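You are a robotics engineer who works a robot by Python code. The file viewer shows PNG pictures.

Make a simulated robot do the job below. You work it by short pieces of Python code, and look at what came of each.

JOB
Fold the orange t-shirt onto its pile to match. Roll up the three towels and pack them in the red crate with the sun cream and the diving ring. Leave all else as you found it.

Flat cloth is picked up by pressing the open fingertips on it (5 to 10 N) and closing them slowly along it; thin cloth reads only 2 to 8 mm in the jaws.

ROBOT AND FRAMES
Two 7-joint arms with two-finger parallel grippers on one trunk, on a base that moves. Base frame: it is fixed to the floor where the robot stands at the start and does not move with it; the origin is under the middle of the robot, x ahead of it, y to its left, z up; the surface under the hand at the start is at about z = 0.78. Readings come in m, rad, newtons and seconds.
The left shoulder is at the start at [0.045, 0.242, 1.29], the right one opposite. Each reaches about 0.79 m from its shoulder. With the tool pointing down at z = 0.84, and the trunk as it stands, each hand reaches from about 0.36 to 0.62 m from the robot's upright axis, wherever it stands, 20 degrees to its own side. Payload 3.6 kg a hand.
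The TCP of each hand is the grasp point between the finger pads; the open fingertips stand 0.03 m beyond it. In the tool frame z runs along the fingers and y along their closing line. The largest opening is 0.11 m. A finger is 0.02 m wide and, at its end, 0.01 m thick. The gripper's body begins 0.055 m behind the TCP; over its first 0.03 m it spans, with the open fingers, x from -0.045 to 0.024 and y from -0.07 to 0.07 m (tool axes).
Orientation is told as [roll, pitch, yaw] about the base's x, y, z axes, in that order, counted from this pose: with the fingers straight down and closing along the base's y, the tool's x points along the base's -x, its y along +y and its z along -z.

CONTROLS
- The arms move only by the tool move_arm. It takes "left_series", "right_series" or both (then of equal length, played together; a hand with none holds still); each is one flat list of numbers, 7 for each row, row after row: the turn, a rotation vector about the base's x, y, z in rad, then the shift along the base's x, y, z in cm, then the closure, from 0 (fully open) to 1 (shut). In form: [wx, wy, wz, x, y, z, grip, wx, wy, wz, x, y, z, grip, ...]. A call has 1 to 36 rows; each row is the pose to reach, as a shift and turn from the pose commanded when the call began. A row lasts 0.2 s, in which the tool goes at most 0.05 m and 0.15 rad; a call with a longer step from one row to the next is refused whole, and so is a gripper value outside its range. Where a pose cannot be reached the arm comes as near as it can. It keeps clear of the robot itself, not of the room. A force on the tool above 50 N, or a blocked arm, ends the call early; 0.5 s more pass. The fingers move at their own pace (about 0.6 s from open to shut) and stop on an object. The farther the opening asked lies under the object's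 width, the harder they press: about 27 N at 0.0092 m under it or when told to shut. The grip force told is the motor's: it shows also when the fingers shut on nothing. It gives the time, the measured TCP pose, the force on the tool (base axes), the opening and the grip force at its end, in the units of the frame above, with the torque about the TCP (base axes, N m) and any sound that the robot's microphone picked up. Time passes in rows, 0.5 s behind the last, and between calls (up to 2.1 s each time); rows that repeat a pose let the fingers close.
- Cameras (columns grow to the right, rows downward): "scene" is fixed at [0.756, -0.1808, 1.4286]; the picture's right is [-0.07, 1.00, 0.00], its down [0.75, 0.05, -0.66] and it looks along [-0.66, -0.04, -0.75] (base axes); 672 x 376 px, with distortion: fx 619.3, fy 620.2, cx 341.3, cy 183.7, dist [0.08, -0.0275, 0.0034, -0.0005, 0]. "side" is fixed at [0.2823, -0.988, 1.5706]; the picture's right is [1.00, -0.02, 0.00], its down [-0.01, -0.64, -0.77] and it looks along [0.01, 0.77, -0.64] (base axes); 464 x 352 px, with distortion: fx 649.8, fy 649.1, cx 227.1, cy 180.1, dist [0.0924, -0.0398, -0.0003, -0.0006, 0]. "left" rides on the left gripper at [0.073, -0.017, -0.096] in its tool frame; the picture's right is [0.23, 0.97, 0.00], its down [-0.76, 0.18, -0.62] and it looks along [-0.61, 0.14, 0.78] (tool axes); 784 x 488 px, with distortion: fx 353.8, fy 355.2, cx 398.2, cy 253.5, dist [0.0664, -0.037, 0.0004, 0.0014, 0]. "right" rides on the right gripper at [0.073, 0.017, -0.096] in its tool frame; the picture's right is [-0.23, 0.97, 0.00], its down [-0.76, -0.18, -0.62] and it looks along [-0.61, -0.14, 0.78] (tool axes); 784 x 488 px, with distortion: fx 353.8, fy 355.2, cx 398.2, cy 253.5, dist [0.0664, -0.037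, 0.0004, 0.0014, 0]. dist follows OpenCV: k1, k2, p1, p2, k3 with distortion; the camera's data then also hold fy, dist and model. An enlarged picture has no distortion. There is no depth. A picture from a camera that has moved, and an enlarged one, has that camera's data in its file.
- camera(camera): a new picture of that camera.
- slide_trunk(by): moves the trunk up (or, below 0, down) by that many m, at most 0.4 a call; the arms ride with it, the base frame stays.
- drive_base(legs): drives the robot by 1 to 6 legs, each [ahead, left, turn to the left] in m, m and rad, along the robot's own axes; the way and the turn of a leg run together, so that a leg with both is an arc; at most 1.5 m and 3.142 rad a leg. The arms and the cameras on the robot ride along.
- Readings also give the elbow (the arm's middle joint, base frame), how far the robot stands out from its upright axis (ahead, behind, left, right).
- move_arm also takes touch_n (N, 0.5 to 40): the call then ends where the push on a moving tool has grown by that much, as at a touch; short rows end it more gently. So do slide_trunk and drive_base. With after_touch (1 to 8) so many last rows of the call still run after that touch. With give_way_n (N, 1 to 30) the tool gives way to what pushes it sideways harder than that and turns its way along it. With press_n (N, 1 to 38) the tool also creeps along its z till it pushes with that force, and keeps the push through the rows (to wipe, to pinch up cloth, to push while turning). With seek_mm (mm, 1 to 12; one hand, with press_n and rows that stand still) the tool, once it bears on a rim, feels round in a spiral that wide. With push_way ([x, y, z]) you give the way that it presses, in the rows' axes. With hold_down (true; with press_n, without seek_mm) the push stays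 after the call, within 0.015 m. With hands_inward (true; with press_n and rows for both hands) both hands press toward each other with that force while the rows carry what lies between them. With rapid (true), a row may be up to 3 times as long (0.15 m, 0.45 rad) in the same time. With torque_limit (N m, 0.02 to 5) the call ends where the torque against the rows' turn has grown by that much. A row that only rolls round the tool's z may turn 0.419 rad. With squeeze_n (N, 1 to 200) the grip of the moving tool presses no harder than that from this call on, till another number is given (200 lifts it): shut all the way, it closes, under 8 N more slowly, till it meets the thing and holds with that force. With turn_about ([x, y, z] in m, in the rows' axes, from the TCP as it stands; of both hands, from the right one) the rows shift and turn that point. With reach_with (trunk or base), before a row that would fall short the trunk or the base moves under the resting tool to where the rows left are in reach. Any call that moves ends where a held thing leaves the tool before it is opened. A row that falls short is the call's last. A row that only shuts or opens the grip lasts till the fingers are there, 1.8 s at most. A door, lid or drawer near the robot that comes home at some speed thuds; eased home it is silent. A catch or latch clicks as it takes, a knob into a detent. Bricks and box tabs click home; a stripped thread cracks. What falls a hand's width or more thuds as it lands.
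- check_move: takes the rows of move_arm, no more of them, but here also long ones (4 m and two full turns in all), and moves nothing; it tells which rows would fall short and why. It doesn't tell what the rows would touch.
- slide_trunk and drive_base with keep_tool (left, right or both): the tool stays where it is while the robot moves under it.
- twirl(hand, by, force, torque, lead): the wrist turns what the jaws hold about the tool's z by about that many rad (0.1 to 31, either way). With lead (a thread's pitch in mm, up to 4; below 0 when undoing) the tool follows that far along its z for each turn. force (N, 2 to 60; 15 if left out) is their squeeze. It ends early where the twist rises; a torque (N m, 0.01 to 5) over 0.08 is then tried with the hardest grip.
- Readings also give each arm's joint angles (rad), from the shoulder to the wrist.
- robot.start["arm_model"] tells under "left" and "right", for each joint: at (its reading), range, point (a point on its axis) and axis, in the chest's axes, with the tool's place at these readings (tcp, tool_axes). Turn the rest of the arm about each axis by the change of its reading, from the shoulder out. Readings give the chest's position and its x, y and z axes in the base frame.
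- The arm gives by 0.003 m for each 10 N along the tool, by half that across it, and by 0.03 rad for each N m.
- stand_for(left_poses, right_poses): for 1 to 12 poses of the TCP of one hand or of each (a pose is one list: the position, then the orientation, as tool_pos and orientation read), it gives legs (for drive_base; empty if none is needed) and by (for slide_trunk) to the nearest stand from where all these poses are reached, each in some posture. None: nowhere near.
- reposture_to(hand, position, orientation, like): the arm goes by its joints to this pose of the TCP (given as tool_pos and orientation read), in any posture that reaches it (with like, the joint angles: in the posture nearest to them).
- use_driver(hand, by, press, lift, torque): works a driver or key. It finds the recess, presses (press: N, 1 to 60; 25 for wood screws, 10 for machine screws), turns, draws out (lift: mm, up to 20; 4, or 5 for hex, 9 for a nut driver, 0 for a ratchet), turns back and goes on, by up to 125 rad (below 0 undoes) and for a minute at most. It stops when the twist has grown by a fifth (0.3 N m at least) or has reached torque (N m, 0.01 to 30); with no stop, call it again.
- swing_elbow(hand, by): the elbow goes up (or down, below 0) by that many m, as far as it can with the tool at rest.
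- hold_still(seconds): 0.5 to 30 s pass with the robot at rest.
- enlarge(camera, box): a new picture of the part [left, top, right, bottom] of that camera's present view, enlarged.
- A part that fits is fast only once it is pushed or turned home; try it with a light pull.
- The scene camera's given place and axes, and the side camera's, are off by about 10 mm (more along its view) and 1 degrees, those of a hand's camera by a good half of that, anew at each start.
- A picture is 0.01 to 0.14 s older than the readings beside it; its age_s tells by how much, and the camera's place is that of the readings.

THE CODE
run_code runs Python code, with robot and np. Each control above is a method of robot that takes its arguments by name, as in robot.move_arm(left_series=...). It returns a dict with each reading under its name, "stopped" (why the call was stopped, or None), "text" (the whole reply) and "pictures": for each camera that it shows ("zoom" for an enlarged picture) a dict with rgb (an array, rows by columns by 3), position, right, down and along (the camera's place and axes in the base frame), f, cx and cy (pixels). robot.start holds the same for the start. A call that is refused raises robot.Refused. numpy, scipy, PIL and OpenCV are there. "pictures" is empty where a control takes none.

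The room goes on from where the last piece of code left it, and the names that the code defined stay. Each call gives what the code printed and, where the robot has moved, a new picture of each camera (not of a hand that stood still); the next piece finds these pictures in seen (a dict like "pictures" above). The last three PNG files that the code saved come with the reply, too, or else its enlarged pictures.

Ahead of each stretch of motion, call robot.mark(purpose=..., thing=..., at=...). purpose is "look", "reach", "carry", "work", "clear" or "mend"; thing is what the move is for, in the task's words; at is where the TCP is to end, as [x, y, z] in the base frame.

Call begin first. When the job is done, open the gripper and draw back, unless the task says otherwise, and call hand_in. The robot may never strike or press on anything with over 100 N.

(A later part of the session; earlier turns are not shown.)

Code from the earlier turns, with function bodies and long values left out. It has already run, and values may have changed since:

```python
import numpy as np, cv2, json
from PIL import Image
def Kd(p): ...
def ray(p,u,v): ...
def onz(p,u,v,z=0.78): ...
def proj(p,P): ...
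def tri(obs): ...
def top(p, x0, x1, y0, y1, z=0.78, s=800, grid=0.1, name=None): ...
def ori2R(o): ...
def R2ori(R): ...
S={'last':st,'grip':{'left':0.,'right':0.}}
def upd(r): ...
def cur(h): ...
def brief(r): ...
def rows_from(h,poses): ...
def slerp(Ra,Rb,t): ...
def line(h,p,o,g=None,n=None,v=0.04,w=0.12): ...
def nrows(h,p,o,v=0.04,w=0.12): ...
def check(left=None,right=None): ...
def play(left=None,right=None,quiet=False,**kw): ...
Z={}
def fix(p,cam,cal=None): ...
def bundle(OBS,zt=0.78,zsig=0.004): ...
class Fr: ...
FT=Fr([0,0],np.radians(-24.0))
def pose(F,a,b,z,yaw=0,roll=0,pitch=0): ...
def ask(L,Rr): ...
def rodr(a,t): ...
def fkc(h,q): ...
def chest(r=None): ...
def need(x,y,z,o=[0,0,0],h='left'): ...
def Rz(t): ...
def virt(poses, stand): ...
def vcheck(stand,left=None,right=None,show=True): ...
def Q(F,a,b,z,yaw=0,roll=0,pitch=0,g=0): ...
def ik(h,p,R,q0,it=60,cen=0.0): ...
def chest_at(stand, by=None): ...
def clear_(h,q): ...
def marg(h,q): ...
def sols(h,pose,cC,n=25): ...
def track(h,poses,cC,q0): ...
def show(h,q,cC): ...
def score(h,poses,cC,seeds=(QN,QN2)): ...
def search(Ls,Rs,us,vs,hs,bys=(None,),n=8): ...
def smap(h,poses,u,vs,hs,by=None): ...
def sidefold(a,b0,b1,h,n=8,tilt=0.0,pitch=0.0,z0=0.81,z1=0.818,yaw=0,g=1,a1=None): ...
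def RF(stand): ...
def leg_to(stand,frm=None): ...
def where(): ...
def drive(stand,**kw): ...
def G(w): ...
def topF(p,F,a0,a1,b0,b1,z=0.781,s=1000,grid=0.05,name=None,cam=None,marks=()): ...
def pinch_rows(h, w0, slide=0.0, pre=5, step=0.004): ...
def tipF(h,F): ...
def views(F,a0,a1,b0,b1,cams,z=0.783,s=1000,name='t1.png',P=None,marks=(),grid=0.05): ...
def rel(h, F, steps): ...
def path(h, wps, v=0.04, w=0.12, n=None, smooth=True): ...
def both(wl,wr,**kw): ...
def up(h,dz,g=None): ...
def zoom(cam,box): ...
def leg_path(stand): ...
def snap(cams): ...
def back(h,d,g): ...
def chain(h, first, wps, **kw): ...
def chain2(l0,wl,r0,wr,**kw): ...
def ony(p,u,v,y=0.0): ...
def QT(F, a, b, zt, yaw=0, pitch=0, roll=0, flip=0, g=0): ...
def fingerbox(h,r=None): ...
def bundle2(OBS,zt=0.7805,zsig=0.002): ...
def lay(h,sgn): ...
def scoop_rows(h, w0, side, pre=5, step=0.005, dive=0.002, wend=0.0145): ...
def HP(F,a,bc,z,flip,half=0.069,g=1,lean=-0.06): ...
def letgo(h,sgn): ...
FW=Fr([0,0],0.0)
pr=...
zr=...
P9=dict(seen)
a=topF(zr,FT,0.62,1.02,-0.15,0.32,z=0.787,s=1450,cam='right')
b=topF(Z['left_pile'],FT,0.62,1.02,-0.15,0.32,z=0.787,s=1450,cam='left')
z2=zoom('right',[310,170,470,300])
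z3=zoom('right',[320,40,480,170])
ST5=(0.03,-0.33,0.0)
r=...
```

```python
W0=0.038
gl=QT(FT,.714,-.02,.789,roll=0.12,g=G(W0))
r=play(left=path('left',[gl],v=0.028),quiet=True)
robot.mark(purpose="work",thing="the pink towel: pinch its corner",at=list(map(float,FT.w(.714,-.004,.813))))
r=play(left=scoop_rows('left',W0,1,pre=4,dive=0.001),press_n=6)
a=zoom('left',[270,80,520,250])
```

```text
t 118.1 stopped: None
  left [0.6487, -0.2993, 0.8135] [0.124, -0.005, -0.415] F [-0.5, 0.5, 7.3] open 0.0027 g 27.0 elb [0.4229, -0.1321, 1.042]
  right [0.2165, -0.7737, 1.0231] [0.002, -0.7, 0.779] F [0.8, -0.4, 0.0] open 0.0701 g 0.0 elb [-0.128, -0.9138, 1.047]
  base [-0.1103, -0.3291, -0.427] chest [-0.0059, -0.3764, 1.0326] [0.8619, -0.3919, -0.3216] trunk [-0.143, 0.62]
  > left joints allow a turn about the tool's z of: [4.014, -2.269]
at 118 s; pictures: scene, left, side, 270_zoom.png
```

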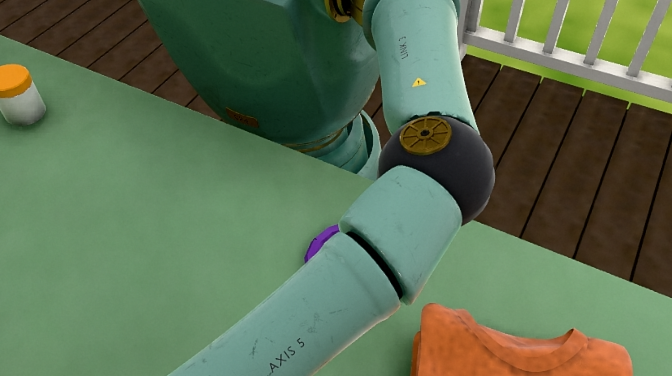

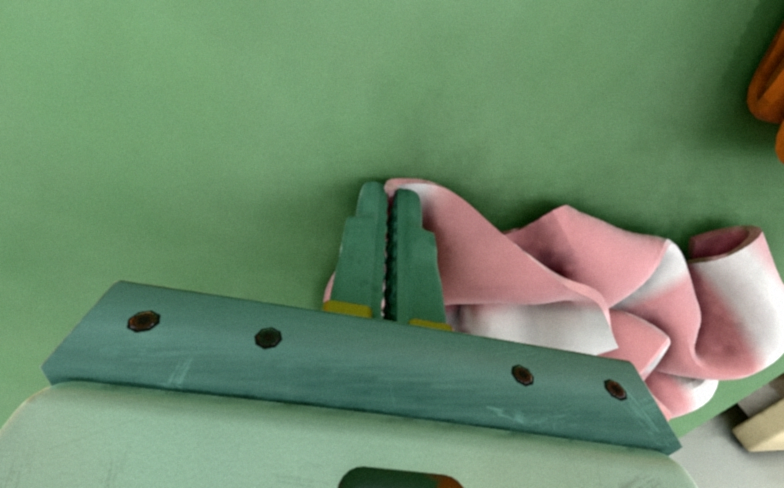

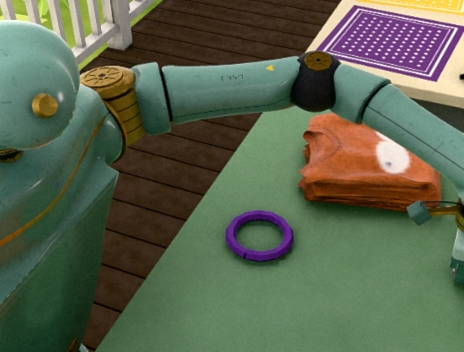

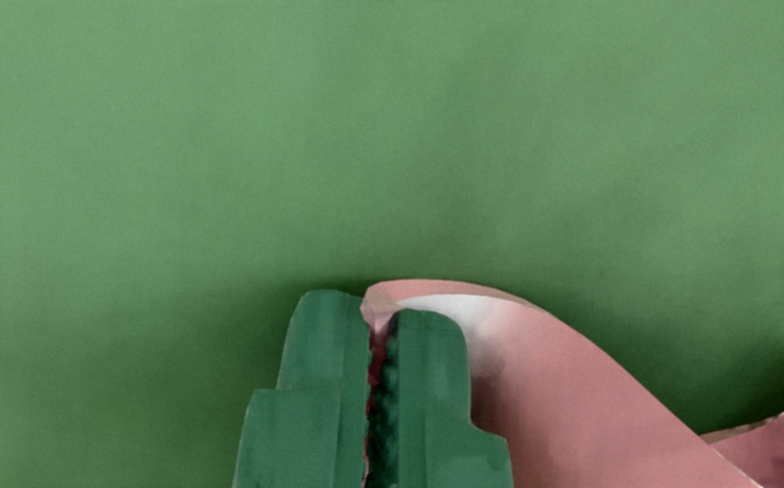

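```python
wl=[QT(FT,.72,-.015,.82,roll=.1,g=1),QT(FT,.745,-.07,.93,yaw=-.4,flip=-.25,g=1),QT(FT,.75,-.15,1.08,yaw=-.9,flip=-.6,g=1),QT(FT,.72,-.2,1.22,yaw=-1.35,flip=-.85,g=1),QT(FT,.62,-.2,1.33,yaw=-np.pi/2,flip=-1.0,g=1)]
wr=[QT(FT,.56,-.55,1.03,yaw=1.35,pitch=-0.95,g=G(0.07))]
mv=both(wl,wr,v=0.035)
if 'every row' in check(**mv)['text']:
    robot.mark(purpose="work",thing="the pink towel: lift it to spread it",at=list(map(float,wl[-1][0])))
    r=play(**mv)
```

```text
every row is in reach
t 122.9 stopped: None
  left [0.4632, -0.4252, 1.3433] [0.997, 0.002, -1.986] F [-0.6, 1.2, -3.8] open 0.0026 g 27.2 elb [0.3299, -0.149, 1.2472]
  right [0.2734, -0.749, 1.0481] [-0.005, -0.951, 0.936] F [0.6, -0.5, 0.2] open 0.0701 g 0.0 elb [-0.081, -0.917, 1.04]
  base [-0.1103, -0.3292, -0.427] chest [-0.0049, -0.3765, 1.0319] [0.8614, -0.3919, -0.323] trunk [-0.143, 0.62]
  > left joints allow a turn about the tool's z of: [3.316, -2.967]
  > right joints allow a turn about the tool's z of: [3.491, -3.84]
at 123 s; pictures: scene, right, left, side
```

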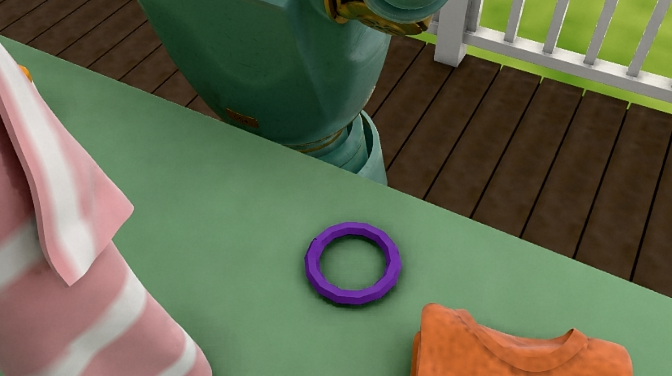

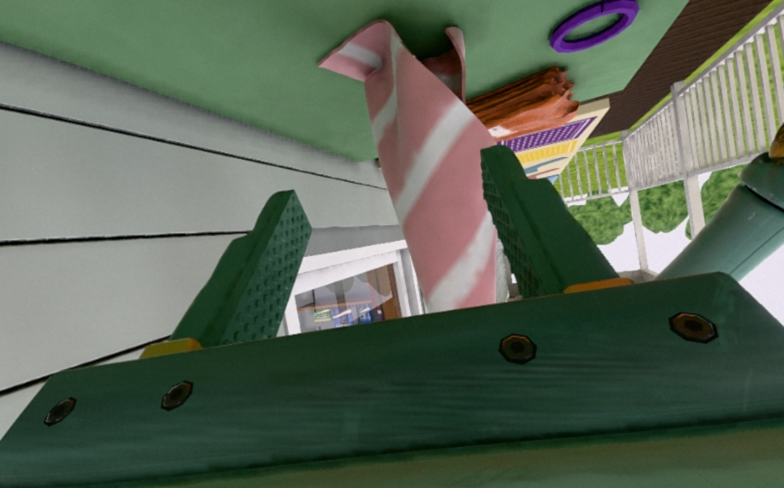

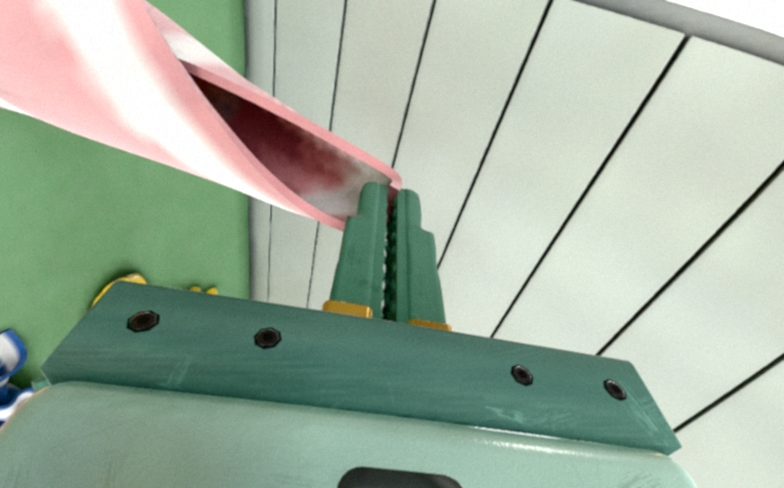

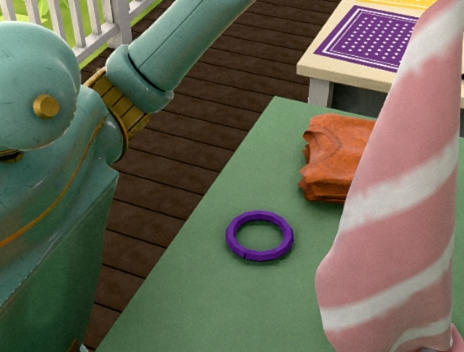

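```python
zc=zoom('scene',[0,20,260,376]);Image.fromarray(zc['rgb']).resize((1344,756),Image.LANCZOS).save('t1.png')
zr=zoom('right',[290,0,560,320]);Image.fromarray(zr['rgb']).save('t2.png')
zl=zoom('left',[0,0,420,260]);Image.fromarray(zl['rgb']).save('t3.png')
q=fix(seen['scene'],'scene');tipL=cur('left')[0]+0.03*cur('left')[1][:,2]
for uv in [(74,283),(133,210),(46,262),(0,45)]:
    print(uv,[(z,FT.l(onz(q,*uv,z)).round(3).tolist(),round(float(np.linalg.norm(onz(q,*uv,z)-tipL)),3)) for z in [1.0,1.05,1.1,1.15,1.2]])
print(tri([(q,133,210),(fix(seen['side'],'side'),316,272)]))
```

```text
(74, 283) [(1.0, [0.635, -0.165], 0.329), (1.05, [0.651, -0.129], 0.288), (1.1, [0.666, -0.092], 0.255), (1.15, [0.682, -0.055], 0.236), (1.2, [0.697, -0.019], 0.234)]
(133, 210) [(1.0, [0.558, -0.173], 0.334), (1.05, [0.583, -0.136], 0.287), (1.1, [0.608, -0.098], 0.249), (1.15, [0.632, -0.06], 0.226), (1.2, [0.657, -0.023], 0.221)]
(46, 262) [(1.0, [0.63, -0.199], 0.327), (1.05, [0.647, -0.158], 0.281), (1.1, [0.663, -0.118], 0.245), (1.15, [0.679, -0.077], 0.223), (1.2, [0.695, -0.036], 0.22)]
(0, 45) [(1.0, [0.445, -0.449], 0.447), (1.05, [0.484, -0.378], 0.357), (1.1, [0.522, -0.308], 0.27), (1.15, [0.56, -0.238], 0.191), (1.2, [0.598, -0.167], 0.133)]
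(array([ 0.39458116, -0.41702374,  0.93666445]), [0.0031, 0.0031])
at 126 s; pictures: t1.png, t2.png, t3.png
```

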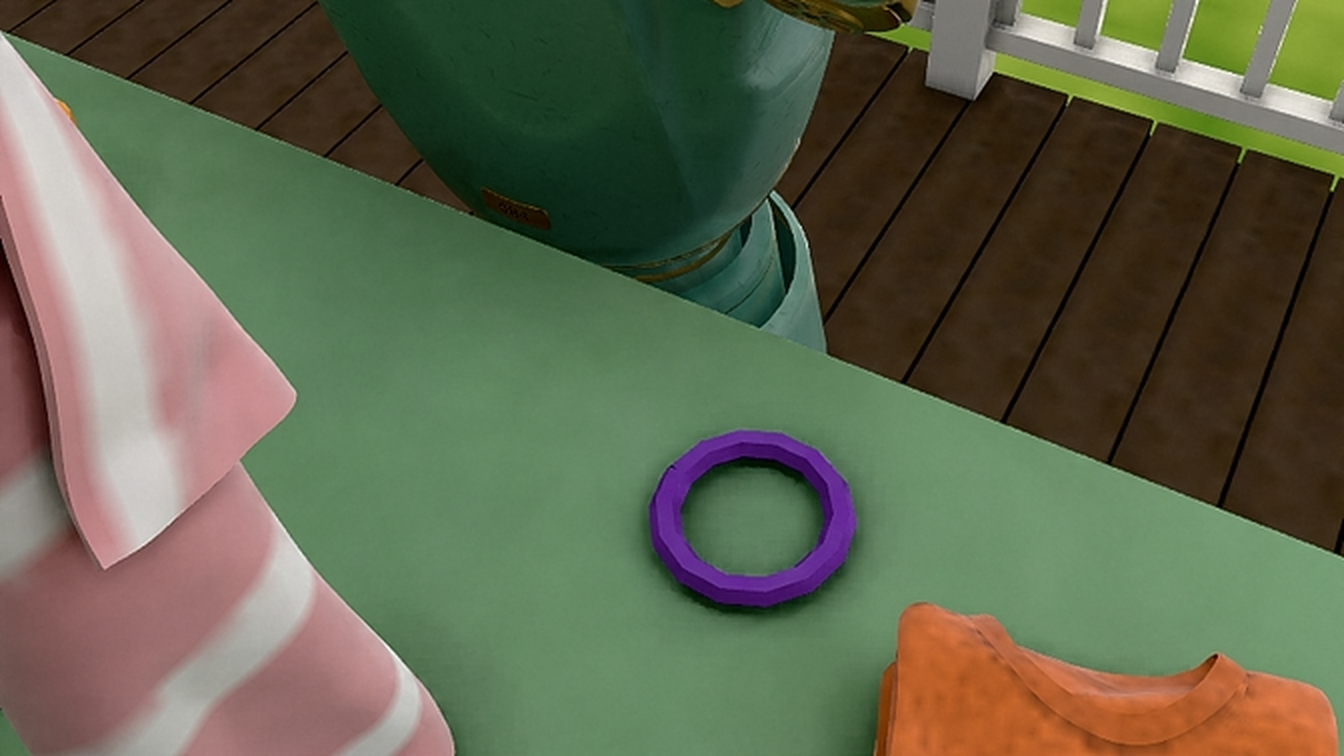

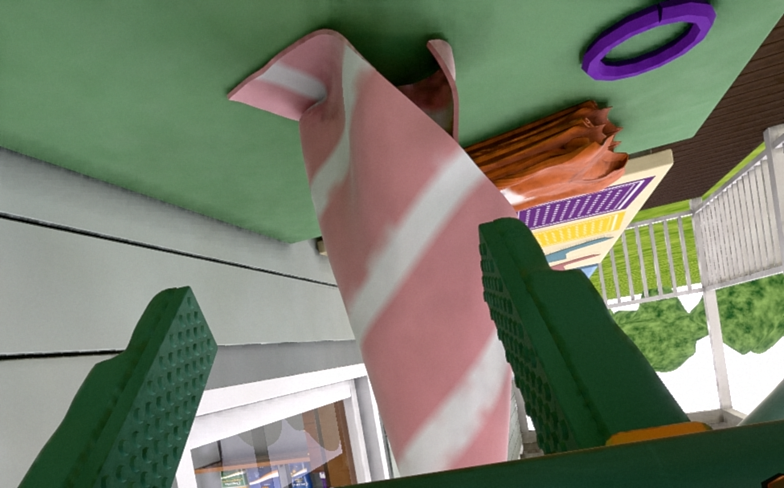

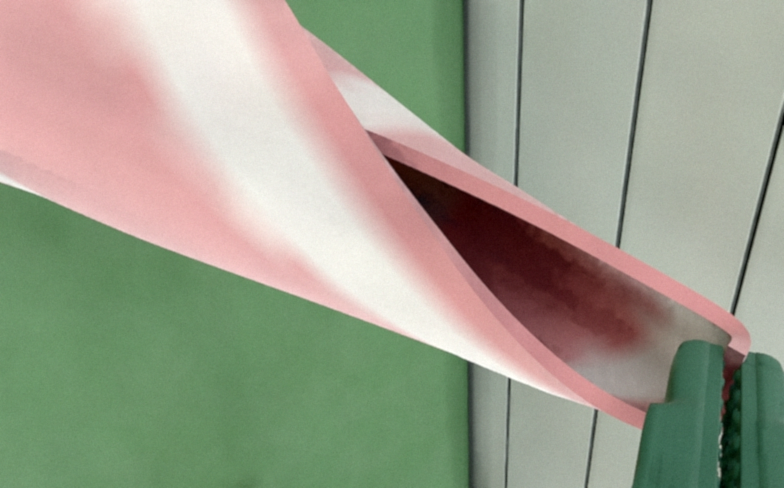

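```python
def QZ(F,a,b,z,zdir,xdir,g=0):
    zd=Rz(F.th)@np.array(zdir,float);zd/=np.linalg.norm(zd);xd=Rz(F.th)@np.array(xdir,float);xd-=zd*(xd@zd);xd/=np.linalg.norm(xd)
    R=np.c_[xd,np.cross(zd,xd),zd];return (F.w(a,b,z)-0.03*zd,R,g)
for (u,v,z) in [(.66,-.3,1.42),(.68,-.33,1.42),(.66,-.26,1.44)]:
    wl=[QZ(FT,u,v,z,[1,-.2,0],[0,0,1],g=1)]
    wr=[QZ(FT,u-.13,v-.08,z-.36,[1,.3,0],[0,0,-1],g=G(.07)),QZ(FT,u+.02,v,z-.35,[1,.1,0],[0,0,-1],g=G(.07))]
    print(u,v,z,end=' ');check(**both(wl,wr))
```

```text
0.66 -0.3 1.42 right hand would fall short: row 6, 7, 8, 9, 10, 11, 12 (row 6: joint 4 at its end (1 is at the shoulder); short by 0.006 m and 0.035 rad; another posture of the arm reaches the last pose; with reach_with the robot looks for a place from which the rows are in reach)
0.68 -0.33 1.42 right hand would fall short: row 7, 8, 9, 10, 11, 12 (row 7: joint 4 at its end (1 is at the shoulder); short by 0.012 m and 0.087 rad; another posture of the arm reaches the last pose; with reach_with the robot looks for a place from which the rows are in reach)
0.66 -0.26 1.44 right hand would fall short: row 7, 8, 9, 10, 11 (row 7: joint 4 at its end (1 is at the shoulder); short by 0.022 m and 0.122 rad; another posture of the arm reaches the last pose; with reach_with the robot looks for a place from which the rows are in reach)
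at 126 s; pictures: scene, side
```

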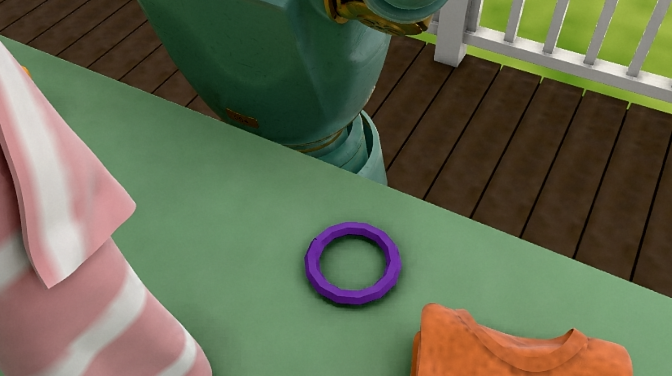

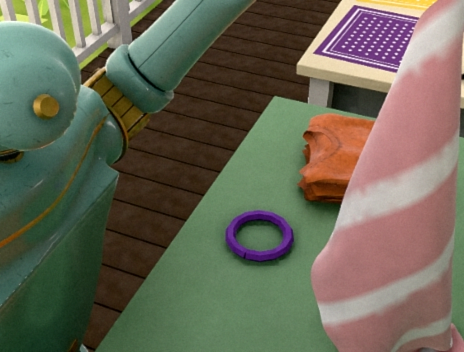

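```python
wl=[QZ(FT,.70,-.28,1.44,[1,-.1,0],[0,0,1],g=1)]
wr=[QZ(FT,.57,-.52,1.07,[.55,.83,-.1],[0,0,-1],g=G(.07))]
mv=both(wl,wr,w=0.1)
if 'every row' in check(**mv)['text']:
    robot.mark(purpose="work",thing="the pink towel: let its short edge hang straight",at=list(map(float,wl[-1][0])))
    r=play(**mv)
```

```text
every row is in reach
t 130.8 stopped: None
  left [0.4998, -0.5255, 1.4398] [-1.115, 1.566, 1.512] F [-0.1, 2.3, -5.0] open 0.0026 g 26.9 elb [0.3351, -0.225, 1.2351]
  right [0.2848, -0.7234, 1.0726] [-0.026, -1.471, 0.599] F [2.0, -0.6, 1.0] open 0.0701 g 0.1 elb [-0.1418, -0.913, 1.0209]
  base [-0.1103, -0.3292, -0.427] chest [-0.0049, -0.3765, 1.0319] [0.8614, -0.3919, -0.323] trunk [-0.143, 0.62]
  > left joints allow a turn about the tool's z of: [1.047, -5.411]
  > right joints allow a turn about the tool's z of: [3.84, -3.142]
at 131 s; pictures: scene, right, left, side
```

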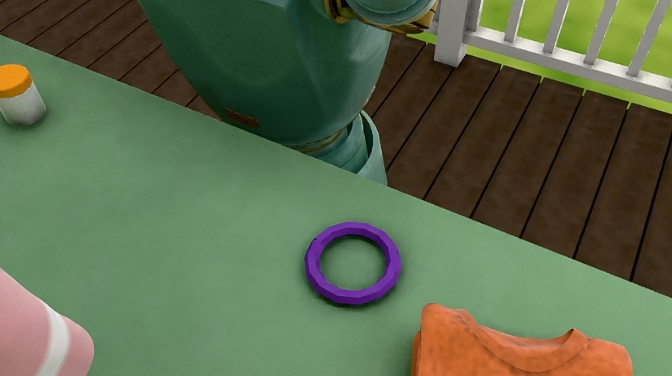

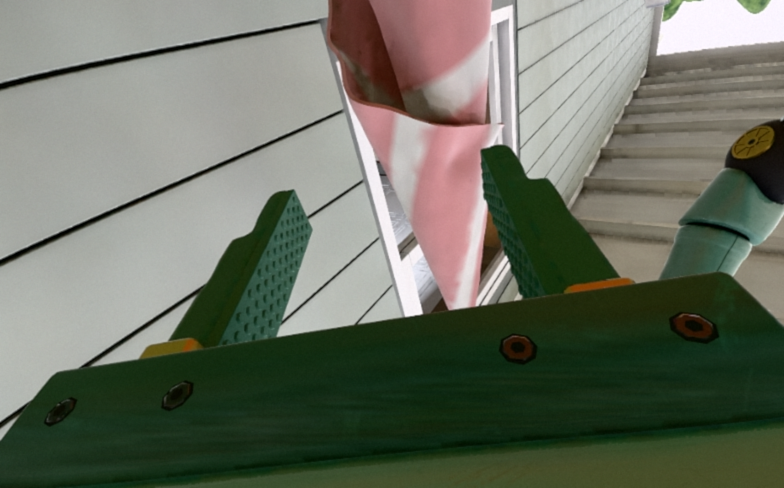

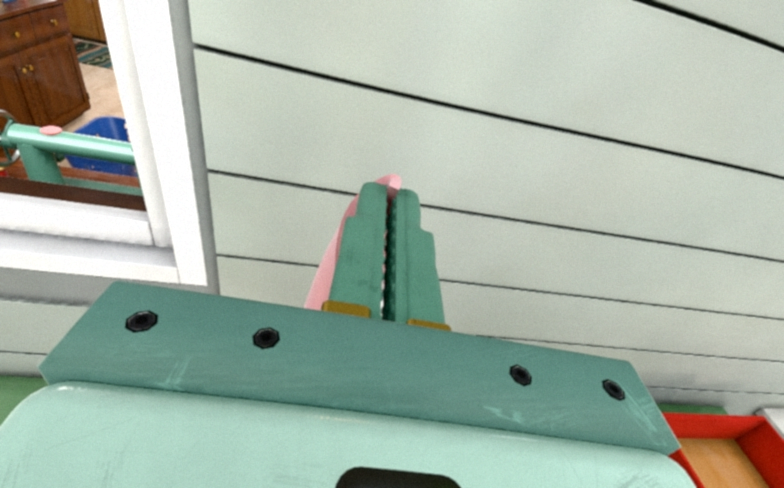

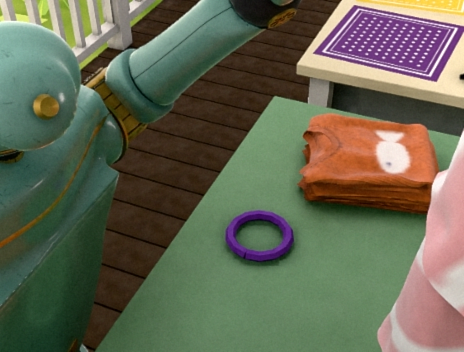

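```python
r=upd(robot.hold_still(seconds=1.5))
zr=zoom('right',[310,0,560,320]);Image.fromarray(zr['rgb'][::-1,::-1]).save('t1.png')
zs=zoom('side',[330,170,464,352]);Image.fromarray(zs['rgb']).resize((928,704),Image.LANCZOS).save('t2.png')
```

```text
at 135 s; pictures: scene, side, t1.png, t2.png
```

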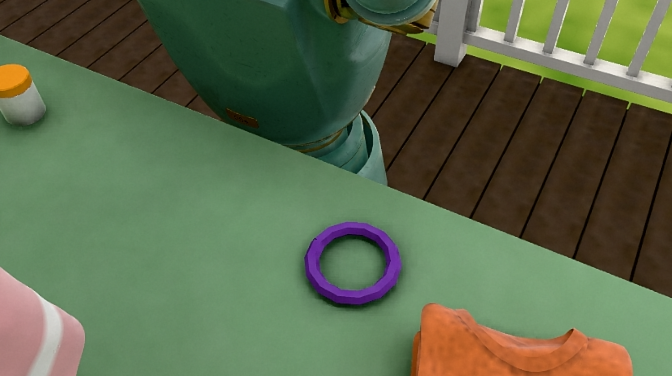

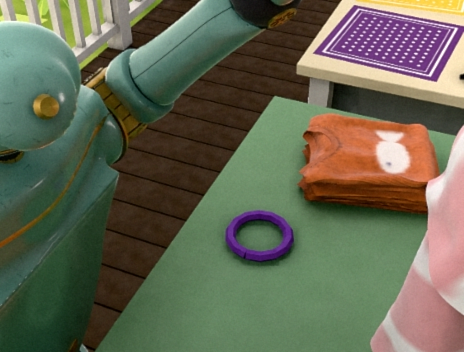

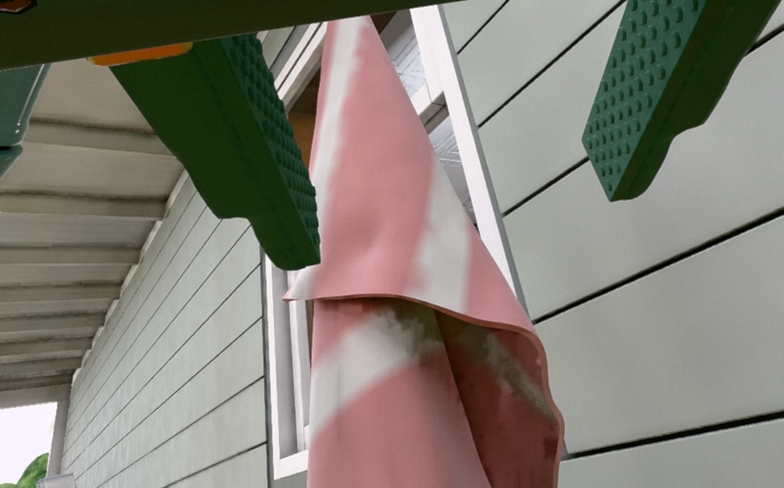

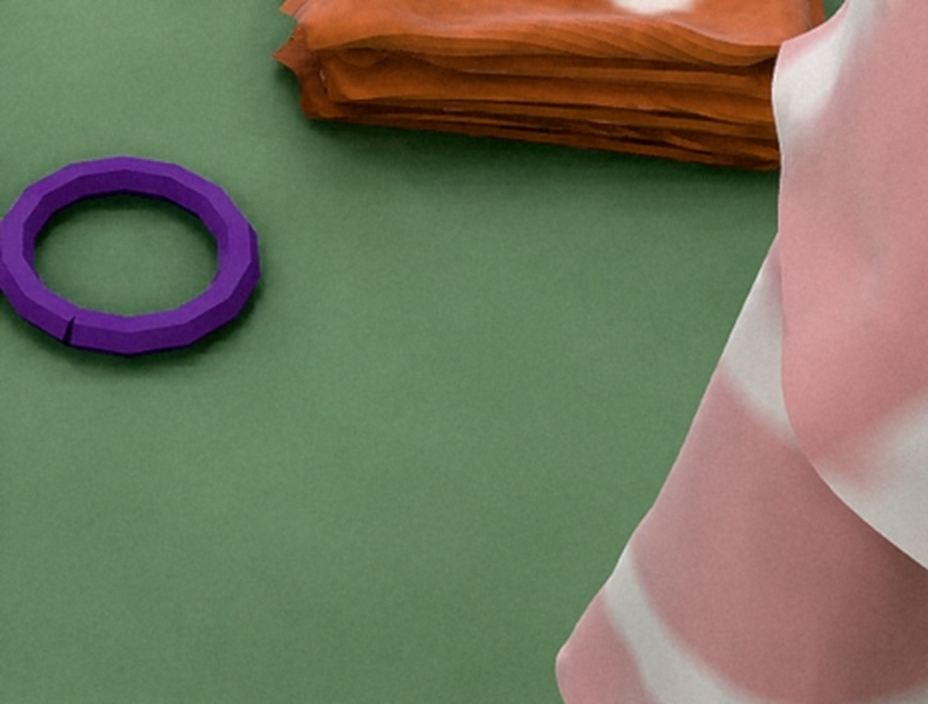

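```python
qr=fix(zr,'right');qs=fix(zs,'side')
c2,e=tri([(qr,500,188),(qs,391,21)]);print(FT.l(c2).round(3),c2[2].round(3),e,np.linalg.norm(c2-(cur('left')[0]+0.03*cur('left')[1][:,2])))
def match(pa,ptsa,pb,polyb):
    polyb=np.array(polyb,float);dense=np.vstack([np.linspace(polyb[i],polyb[i+1],25) for i in range(len(polyb)-1)]);out=[]
    for u,v in ptsa:
        best=min((tri([(pa,u,v),(pb,*d)]) for d in dense),key=lambda t:t[1][0]);out.append(best[0]);print((u,v),FT.l(best[0]).round(3),best[0][2].round(3),best[1])
    return np.array(out)
E=match(qs,[(386,45),(391,80),(389,120),(391,170),(394,208),(415,245),(460,283)],qr,[(783-u,487-v) for u,v in [(283,299),(320,298),(360,294),(400,296),(440,309),(480,321),(520,330),(541,345)]])
```

```text
[ 0.64 -0.23] 1.133 [0.001, 0.001] 0.3156538337052644
(386, 45) [ 0.642 -0.246] 1.128 [0.0001, 0.0001]
(391, 80) [ 0.649 -0.265] 1.122 [0.0001, 0.0001]
(389, 120) [ 0.653 -0.288] 1.116 [0.0002, 0.0002]
(391, 170) [ 0.66  -0.315] 1.108 [0.0001, 0.0001]
(394, 208) [ 0.666 -0.333] 1.101 [0.0002, 0.0002]
(415, 245) [ 0.68  -0.344] 1.091 [0.0002, 0.0002]
(460, 283) [ 0.704 -0.35 ] 1.081 [0.0, 0.0]
at 135 s; pictures: none, as the robot has not moved
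```

```python
def dirv(yaw,el): return np.array([np.cos(el)*np.cos(yaw),np.cos(el)*np.sin(yaw),np.sin(el)])
def seqscore(h,wps,by,stand=None,q0=None):
    cC=chest_at(stand or where(),by);c,C=cC
    q=np.array(S['last'][h+'_joint angles'] if q0 is None else q0);p,R,_,_=fkc(h,q)
    W=[(c+C@p,C@R,0)]+wps;out=[]
    for A,B in zip(W,W[1:]):
        ps=[(A[0]+(B[0]-A[0])*t,slerp(A[1],B[1],t),0) for t in np.arange(1,7)/6];tr=track(h,ps,cC,q);q=tr[-1][0]
        out.append((round(max(e for _,e in tr),3),round(min(marg(h,x) for x,_ in tr),2),round(min(clear_(h,x) for x,_ in tr),3)))
    return out,q.round(2)
for by in [None,-0.16,-0.1]:
    for psi in [0.8,1.05]:
        zt=1.44 if by is None else 1.5
        Lp=QZ(FT,.68,-.24,zt,dirv(psi,.35),[0,0,1],g=1)
        Rp=[QZ(FT,.54,-.31,zt-.39,dirv(0,.6),[0,0,-1]),QZ(FT,.62,-.28,zt-.30,dirv(0,.6),[0,0,-1])]
        print(by,psi,seqscore('left',[Lp],by),seqscore('right',Rp,by))
```

```text
None 0.8 ([(0.0, 0.24, 0.123)], array([ 2.5 , -0.16, -1.22,  0.79,  0.51, -2.07, -1.53])) ([(0.039, 0.08, 0.031), (0.0, 0.25, 0.045)], array([ 1.25, -0.15, -1.05,  1.83, -0.69, -1.45,  1.41]))
None 1.05 ([(0.016, 0.1, 0.1)], array([ 2.56, -0.3 , -1.47,  0.47,  0.61, -2.07, -1.49])) ([(0.039, 0.08, 0.031), (0.0, 0.25, 0.045)], array([ 1.25, -0.15, -1.05,  1.83, -0.69, -1.45,  1.41]))
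-0.16 0.8 ([(0.0, 0.27, 0.124)], array([ 2.3 , -0.13, -1.33,  0.8 ,  0.53, -2.05, -1.43])) ([(0.025, 0.09, 0.06), (0.0, 0.27, 0.07)], array([ 1.08, -0.13, -1.05,  1.68, -0.84, -1.34,  1.56]))
-0.16 1.05 ([(0.025, 0.15, 0.106)], array([ 2.43, -0.25, -1.82,  0.51,  0.94, -2.07, -1.31])) ([(0.025, 0.09, 0.06), (0.0, 0.27, 0.07)], array([ 1.08, -0.13, -1.05,  1.68, -0.84, -1.34,  1.56]))
-0.1 0.8 ([(0.0, 0.32, 0.128)], array([ 2.12, -0.08, -1.39,  0.92,  0.55, -2.15, -1.28])) ([(0.021, 0.04, 0.052), (0.0, 0.28, 0.056)], array([ 0.91, -0.12, -1.04,  1.54, -1.05, -1.24,  1.73]))
-0.1 1.05 ([(0.009, 0.08, 0.089)], array([ 2.17, -0.32, -1.57,  0.42,  0.6 , -2.07, -1.29])) ([(0.021, 0.04, 0.052), (0.0, 0.28, 0.056)], array([ 0.91, -0.12, -1.04,  1.54, -1.05, -1.24,  1.73]))
at 135 s; pictures: none, as the robot has not moved
```

```python
Lp=QZ(FT,.69,-.235,1.44,dirv(0.8,.4),[0,0,1],g=1)
pl=path('left',[Lp],w=0.08)
if 'every row' in check(left=pl)['text']:
    robot.mark(purpose="work",thing="the pink towel: turn its free corner to the right hand",at=list(map(float,Lp[0])))
    r=play(left=pl);r=upd(robot.hold_still(seconds=1.5))
    zr=zoom('right',[330,0,620,320]);Image.fromarray(zr['rgb'][::-1,::-1]).save('t1.png')
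    zs=zoom('side',[300,100,464,330]);Image.fromarray(zs['rgb']).resize((928,704),Image.LANCZOS).save('t2.png')
```

```text
every row is in reach
t 139.9 stopped: None
  left [0.5097, -0.505, 1.4286] [-3.135, 1.169, 0.388] F [0.3, 2.4, -7.0] open 0.0026 g 27.1 elb [0.3018, -0.3152, 1.2211]
  right [0.2846, -0.7235, 1.0724] [-0.031, -1.471, 0.604] F [1.8, -0.6, 0.8] open 0.0701 g 0.1 elb [-0.143, -0.9131, 1.0222]
  base [-0.1103, -0.3292, -0.427] chest [-0.005, -0.3764, 1.0326] [0.8616, -0.3921, -0.3222] trunk [-0.143, 0.62]
  > left joints allow a turn about the tool's z of: [1.745, -4.887]
at 142 s; pictures: scene, left, side, t1.png, t2.png
```

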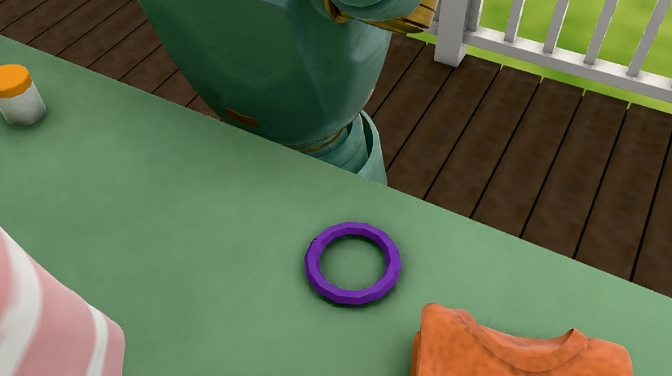

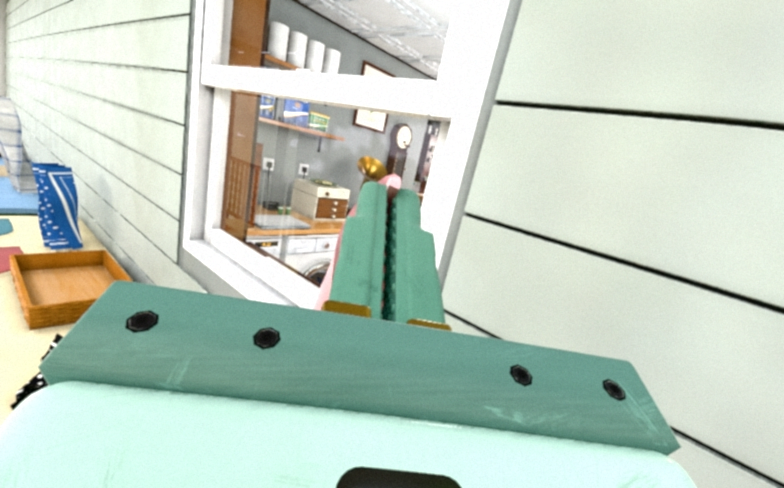

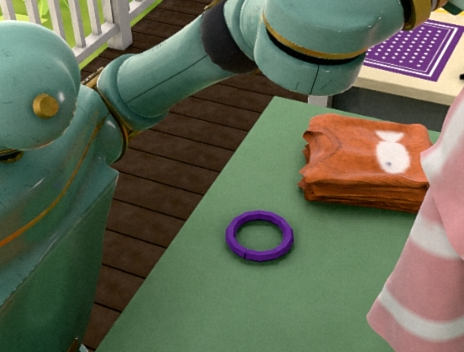

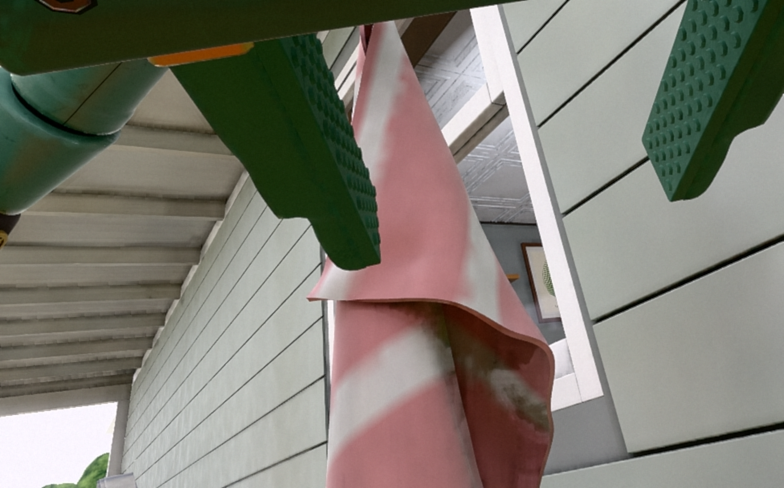

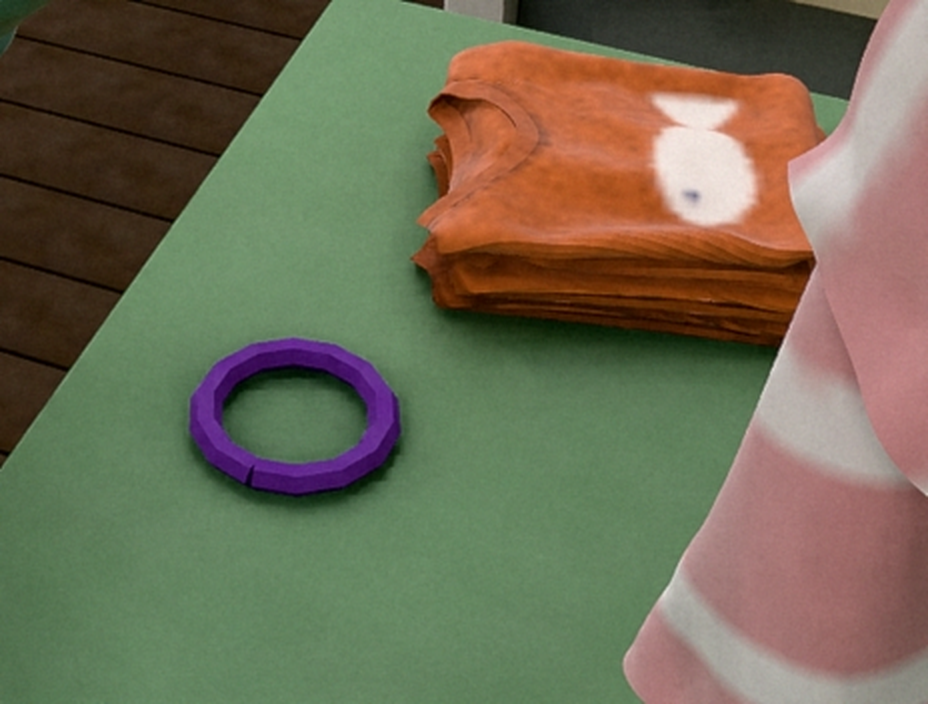

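```python
qr=fix(zr,'right');qs=fix(zs,'side')
c2,e=tri([(qr,783-307,487-298),(qs,394,81)]);print(FT.l(c2).round(3),c2[2].round(3),e,np.linalg.norm(c2-(cur('left')[0]+0.03*cur('left')[1][:,2])))
E=match(qs,[(397,100),(407,125),(416,155),(430,195),(441,222),(463,247)],qr,[(783-u,487-v) for u,v in [(307,298),(350,300),(400,299),(440,301),(470,309),(500,324),(530,338),(548,346)]])
print('short edge');E2=match(qs,[(406,74),(421,62),(428,40),(440,8)],qr,[(783-u,487-v) for u,v in [(307,298),(320,278),(328,255),(340,200),(352,120),(362,60),(372,25)]])
zs3=zoom('side',[340,250,464,352]);zc=zoom('scene',[0,220,200,376])
```

```text
[ 0.625 -0.2  ] 1.144 [0.0007, 0.0007] 0.3055569431129916
(397, 100) [ 0.631 -0.214] 1.139 [0.0001, 0.0001]
(407, 125) [ 0.642 -0.231] 1.132 [0.0001, 0.0001]
(416, 155) [ 0.652 -0.251] 1.125 [0.0002, 0.0002]
(430, 195) [ 0.667 -0.276] 1.116 [0.0002, 0.0002]
(441, 222) [ 0.677 -0.291] 1.11 [0.0001, 0.0001]
(463, 247) [ 0.694 -0.3  ] 1.102 [0.0, 0.0]
short edge
(406, 74) [ 0.633 -0.221] 1.167 [0.0001, 0.0001]
(421, 62) [ 0.639 -0.207] 1.169 [0.0015, 0.0015]
(428, 40) [ 0.64  -0.169] 1.161 [0.0, 0.0]
(440, 8) [ 0.644 -0.236] 1.231 [0.0, 0.0]
at 142 s; pictures: 295_zoom.png, 296_zoom.png
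```

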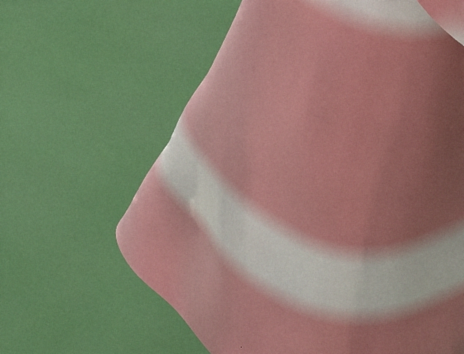

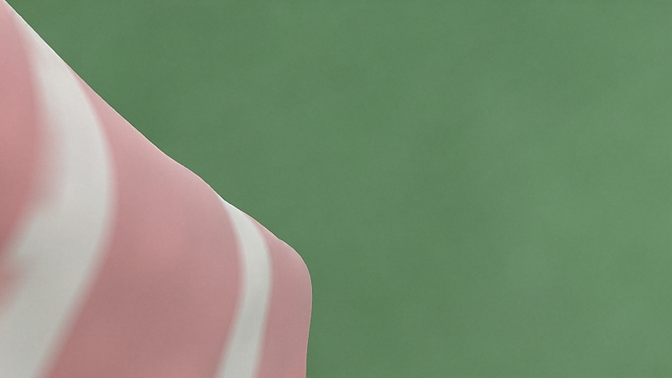

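```python
robot.mark(purpose="work",thing="the pink towel: lift it clear of the table",at=list(map(float,cur('left')[0]+[0,0,0.12])))
r=upd(robot.slide_trunk(by=0.12));brief(r);r=upd(robot.hold_still(seconds=1.5))
zr=zoom('right',[330,0,620,320]);Image.fromarray(zr['rgb'][::-1,::-1]).save('t1.png')
zs=zoom('side',[300,0,464,230]);Image.fromarray(zs['rgb']).resize((928,704),Image.LANCZOS).save('t2.png')
```

```text
t 144.0 stopped: None
  left [0.5119, -0.5073, 1.5249] [-3.128, 1.173, 0.393] F [0.5, 2.4, -7.4] open 0.0026 g 27.1 elb [0.2342, -0.347, 1.3041]
  right [0.2862, -0.7244, 1.1686] [-0.007, -1.471, 0.577] F [2.2, -0.6, 0.8] open 0.0701 g 0.0 elb [-0.147, -0.9001, 1.1229]
  base [-0.1103, -0.3292, -0.427] chest [-0.042, -0.3601, 1.13] [0.8904, -0.405, -0.2078] trunk [-0.241, 0.523]
  > left hand out of reach, approached as far as the arm can: row 1
at 146 s; pictures: scene, right, left, side, t1.png, t2.png
```

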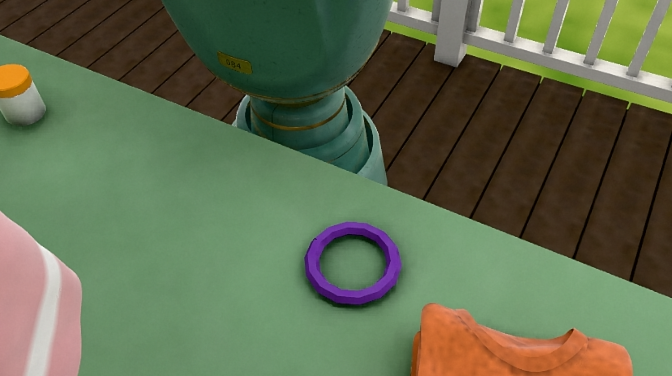

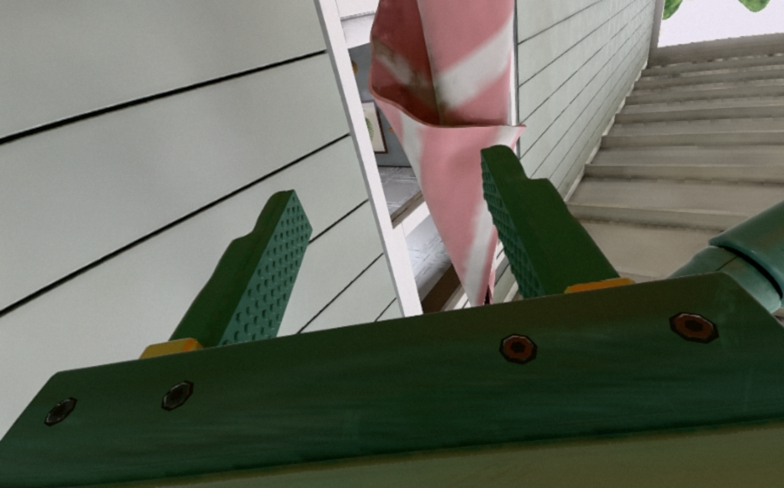

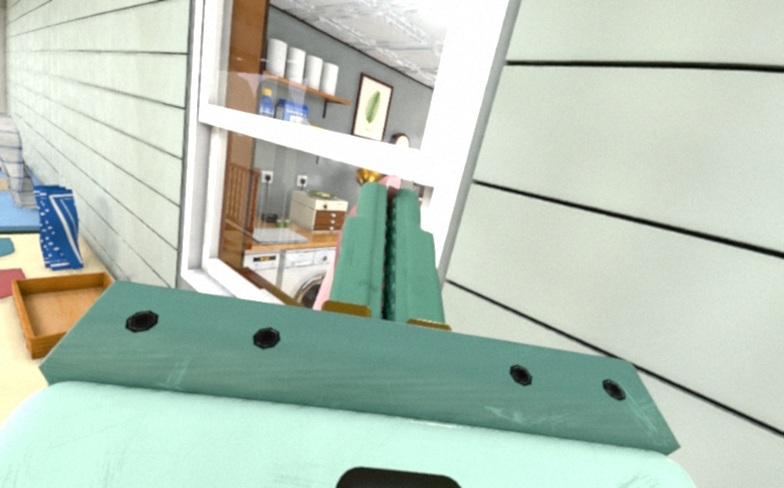

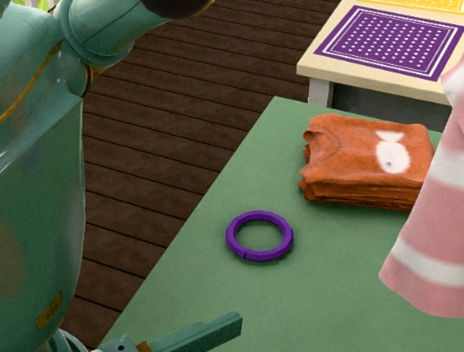

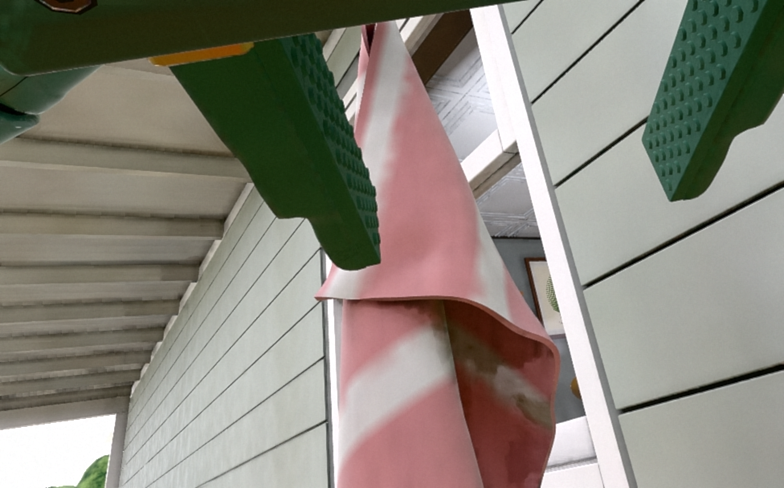

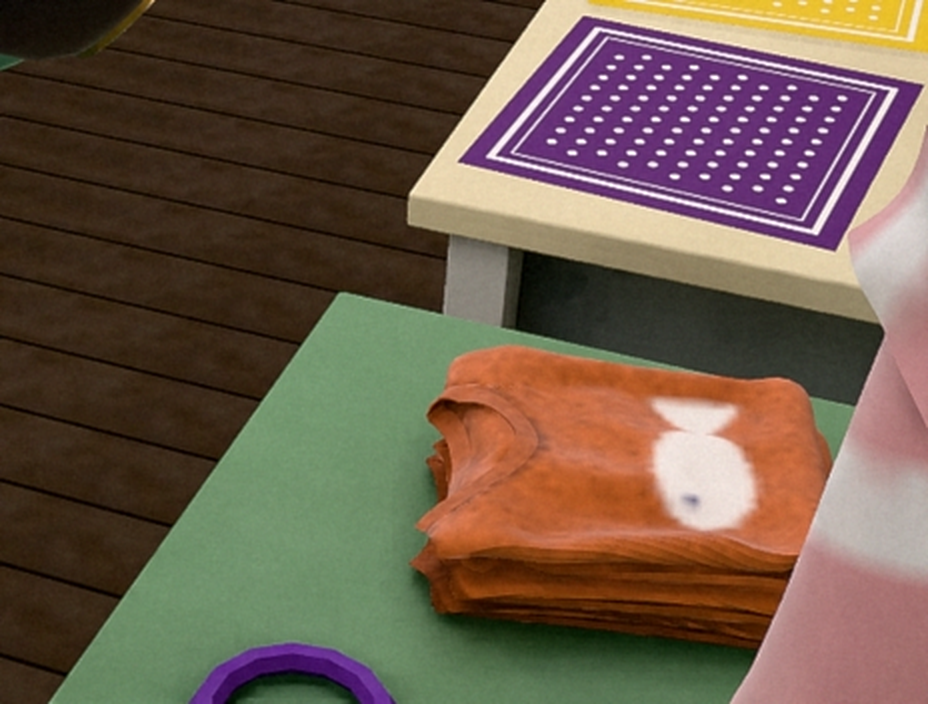

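```python
qr=fix(zr,'right');qs=fix(zs,'side')
c2,e=tri([(qr,783-315,487-297),(qs,424.5,118)]);print(FT.l(c2).round(3),c2[2].round(3),e)
E=match(qs,[(431,145),(442,167),(452,192),(462,213)],qr,[(783-u,487-v) for u,v in [(315,297),(350,299),(400,299),(440,297),(470,303),(500,320),(530,337),(555,346)]])
cf=np.r_[FT.l(c2),c2[2]];tf=np.r_[FT.l(E[2]),E[2][2]]-cf;tf/=np.linalg.norm(tf)
upf=tipF('left',FT)-cf;upf/=np.linalg.norm(upf);nf=np.cross(tf,upf);nf/=np.linalg.norm(nf);print('along',tf.round(2),'up',upf.round(2),'normal',nf.round(2))
def cgrasp(hd,el,sgn,back=0.0,deep=0.02,g=G(.045)):
    d=dirv(hd,el);y=nf-d*(nf@d);y*=sgn/np.linalg.norm(y);x=np.cross(y,d)
    din=d-nf*(d@nf);din/=np.linalg.norm(din)
    p=cf+0.012*(tf+upf)+din*0.008-d*back
    return QZ(FT,*p,d,x,g=g)
for hd,el in [(-.5,.7),(-.3,.8),(-.1,.9),(-.3,1.0),(-.6,.9)]:
    for sgn in [1,-1]:
        gp=cgrasp(hd,el,sgn);print(hd,el,sgn,'off %.0f'%np.degrees(np.arcsin(abs(dirv(hd,el)@nf))),(Rz(-FT.th)@gp[1][:,0]).round(2),end=' ')
        t=robot.check_move(right_series=rows_from('right',[cgrasp(hd,el,sgn,0.07),gp]))['text'];print(t[:200])
```

```text
[ 0.628 -0.205] 1.24 [0.0002, 0.0002]
(431, 145) [ 0.636 -0.223] 1.233 [0.0002, 0.0002]
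(442, 167) [ 0.646 -0.237] 1.228 [0.0002, 0.0002]
(452, 192) [ 0.656 -0.253] 1.222 [0.0, 0.0]
(462, 213) [ 0.664 -0.266] 1.217 [0.0003, 0.0003]
along [ 0.47 -0.83 -0.31] up [ 0.21 -0.1   0.97] normal [-0.84 -0.53  0.12]
-0.5 0.7 1 off 17 [-0.31  0.65  0.69] right hand would fall short: row 1, 2 (row 1: joint 2 at its end (1 is at the shoulder); short by 0.022 m and 0.157 rad; no clear posture reaches the last pose from here; it does with the base 0.071 m
-0.5 0.7 -1 off 17 [ 0.31 -0.65 -0.69] right hand would fall short: row 1, 2 (row 1: joint 2 at its end (1 is at the shoulder); short by 0.026 m and 0.122 rad; no clear posture reaches the last pose from here; it does with the base 0.071 m
-0.3 0.8 1 off 21 [-0.38  0.74  0.56] every row is in reach
-0.3 0.8 -1 off 21 [ 0.38 -0.74 -0.56] every row is in reach
-0.1 0.9 1 off 23 [-0.44  0.8   0.41] every row is in reach
-0.1 0.9 -1 off 23 [ 0.44 -0.8  -0.41] every row is in reach
-0.3 1.0 1 off 14 [-0.44  0.8   0.42] right hand would fall short: row 1, 2 (row 1: the arm would meet the robot's body; short by 0.122 m and 0.768 rad; another posture of the arm reaches the last pose; with reach_with the robot looks for
-0.3 1.0 -1 off 14 [ 0.44 -0.8  -0.42] every row is in reach
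-0.6 0.9 1 off 9 [-0.37  0.73  0.57] right hand would fall short: row 1, 2 (row 1: the arm would meet the robot's body; short by 0.151 m and 0.977 rad; no clear posture reaches the last pose from here; it does with the base 0.071 m ahead
-0.6 0.9 -1 off 9 [ 0.37 -0.73 -0.57] right hand would fall short: row 1, 2 (row 1: joint 2 at its end (1 is at the shoulder); short by 0.031 m and 0.157 rad; no clear posture reaches the last pose from here; it does with the base 0.071 m
at 148 s; pictures: scene, side
```

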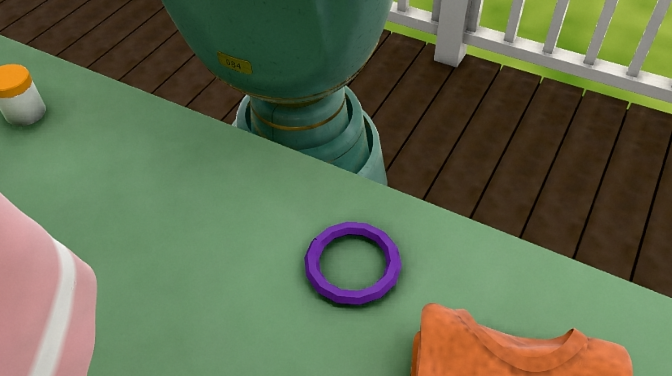

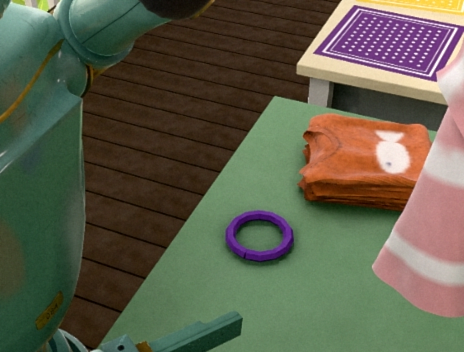

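```python
HD,EL=-0.3,0.8
pre=cgrasp(HD,EL,-1,0.065,g=G(0.05));p0,R0_=cur('right')
via=((p0+pre[0])/2+Rz(FT.th)@[-0.03,0,-0.02],slerp(R0_,pre[1],0.5),G(0.05))
pr=path('right',[via,pre])
if 'every row' in check(right=pr)['text']:
    robot.mark(purpose="reach",thing="the pink towel's second corner",at=list(map(float,cgrasp(HD,EL,-1)[0])))
    r=play(right=pr)
    PP=snap(['right','side']);zs=zoom('side',[370,0,464,150]);Image.fromarray(zs['rgb']).resize((928,704),Image.LANCZOS).save('t2.png')
```

```text
every row is in reach
t 153.0 stopped: None
  left [0.51, -0.5058, 1.5266] [-3.133, 1.173, 0.387] F [-0.3, 2.3, -7.1] open 0.0026 g 27.0 elb [0.2341, -0.3469, 1.3051]
  right [0.4451, -0.4164, 1.187] [-2.628, -0.6, 1.625] F [0.6, -0.2, 2.0] open 0.0494 g 0.0 elb [0.177, -0.5631, 1.0469]
  base [-0.1103, -0.3292, -0.427] chest [-0.0429, -0.3593, 1.1304] [0.8906, -0.4052, -0.2066] trunk [-0.241, 0.523]
  > right joints allow a turn about the tool's z of: [1.571, -4.887]
at 153 s; pictures: scene, right, side, t2.png
```

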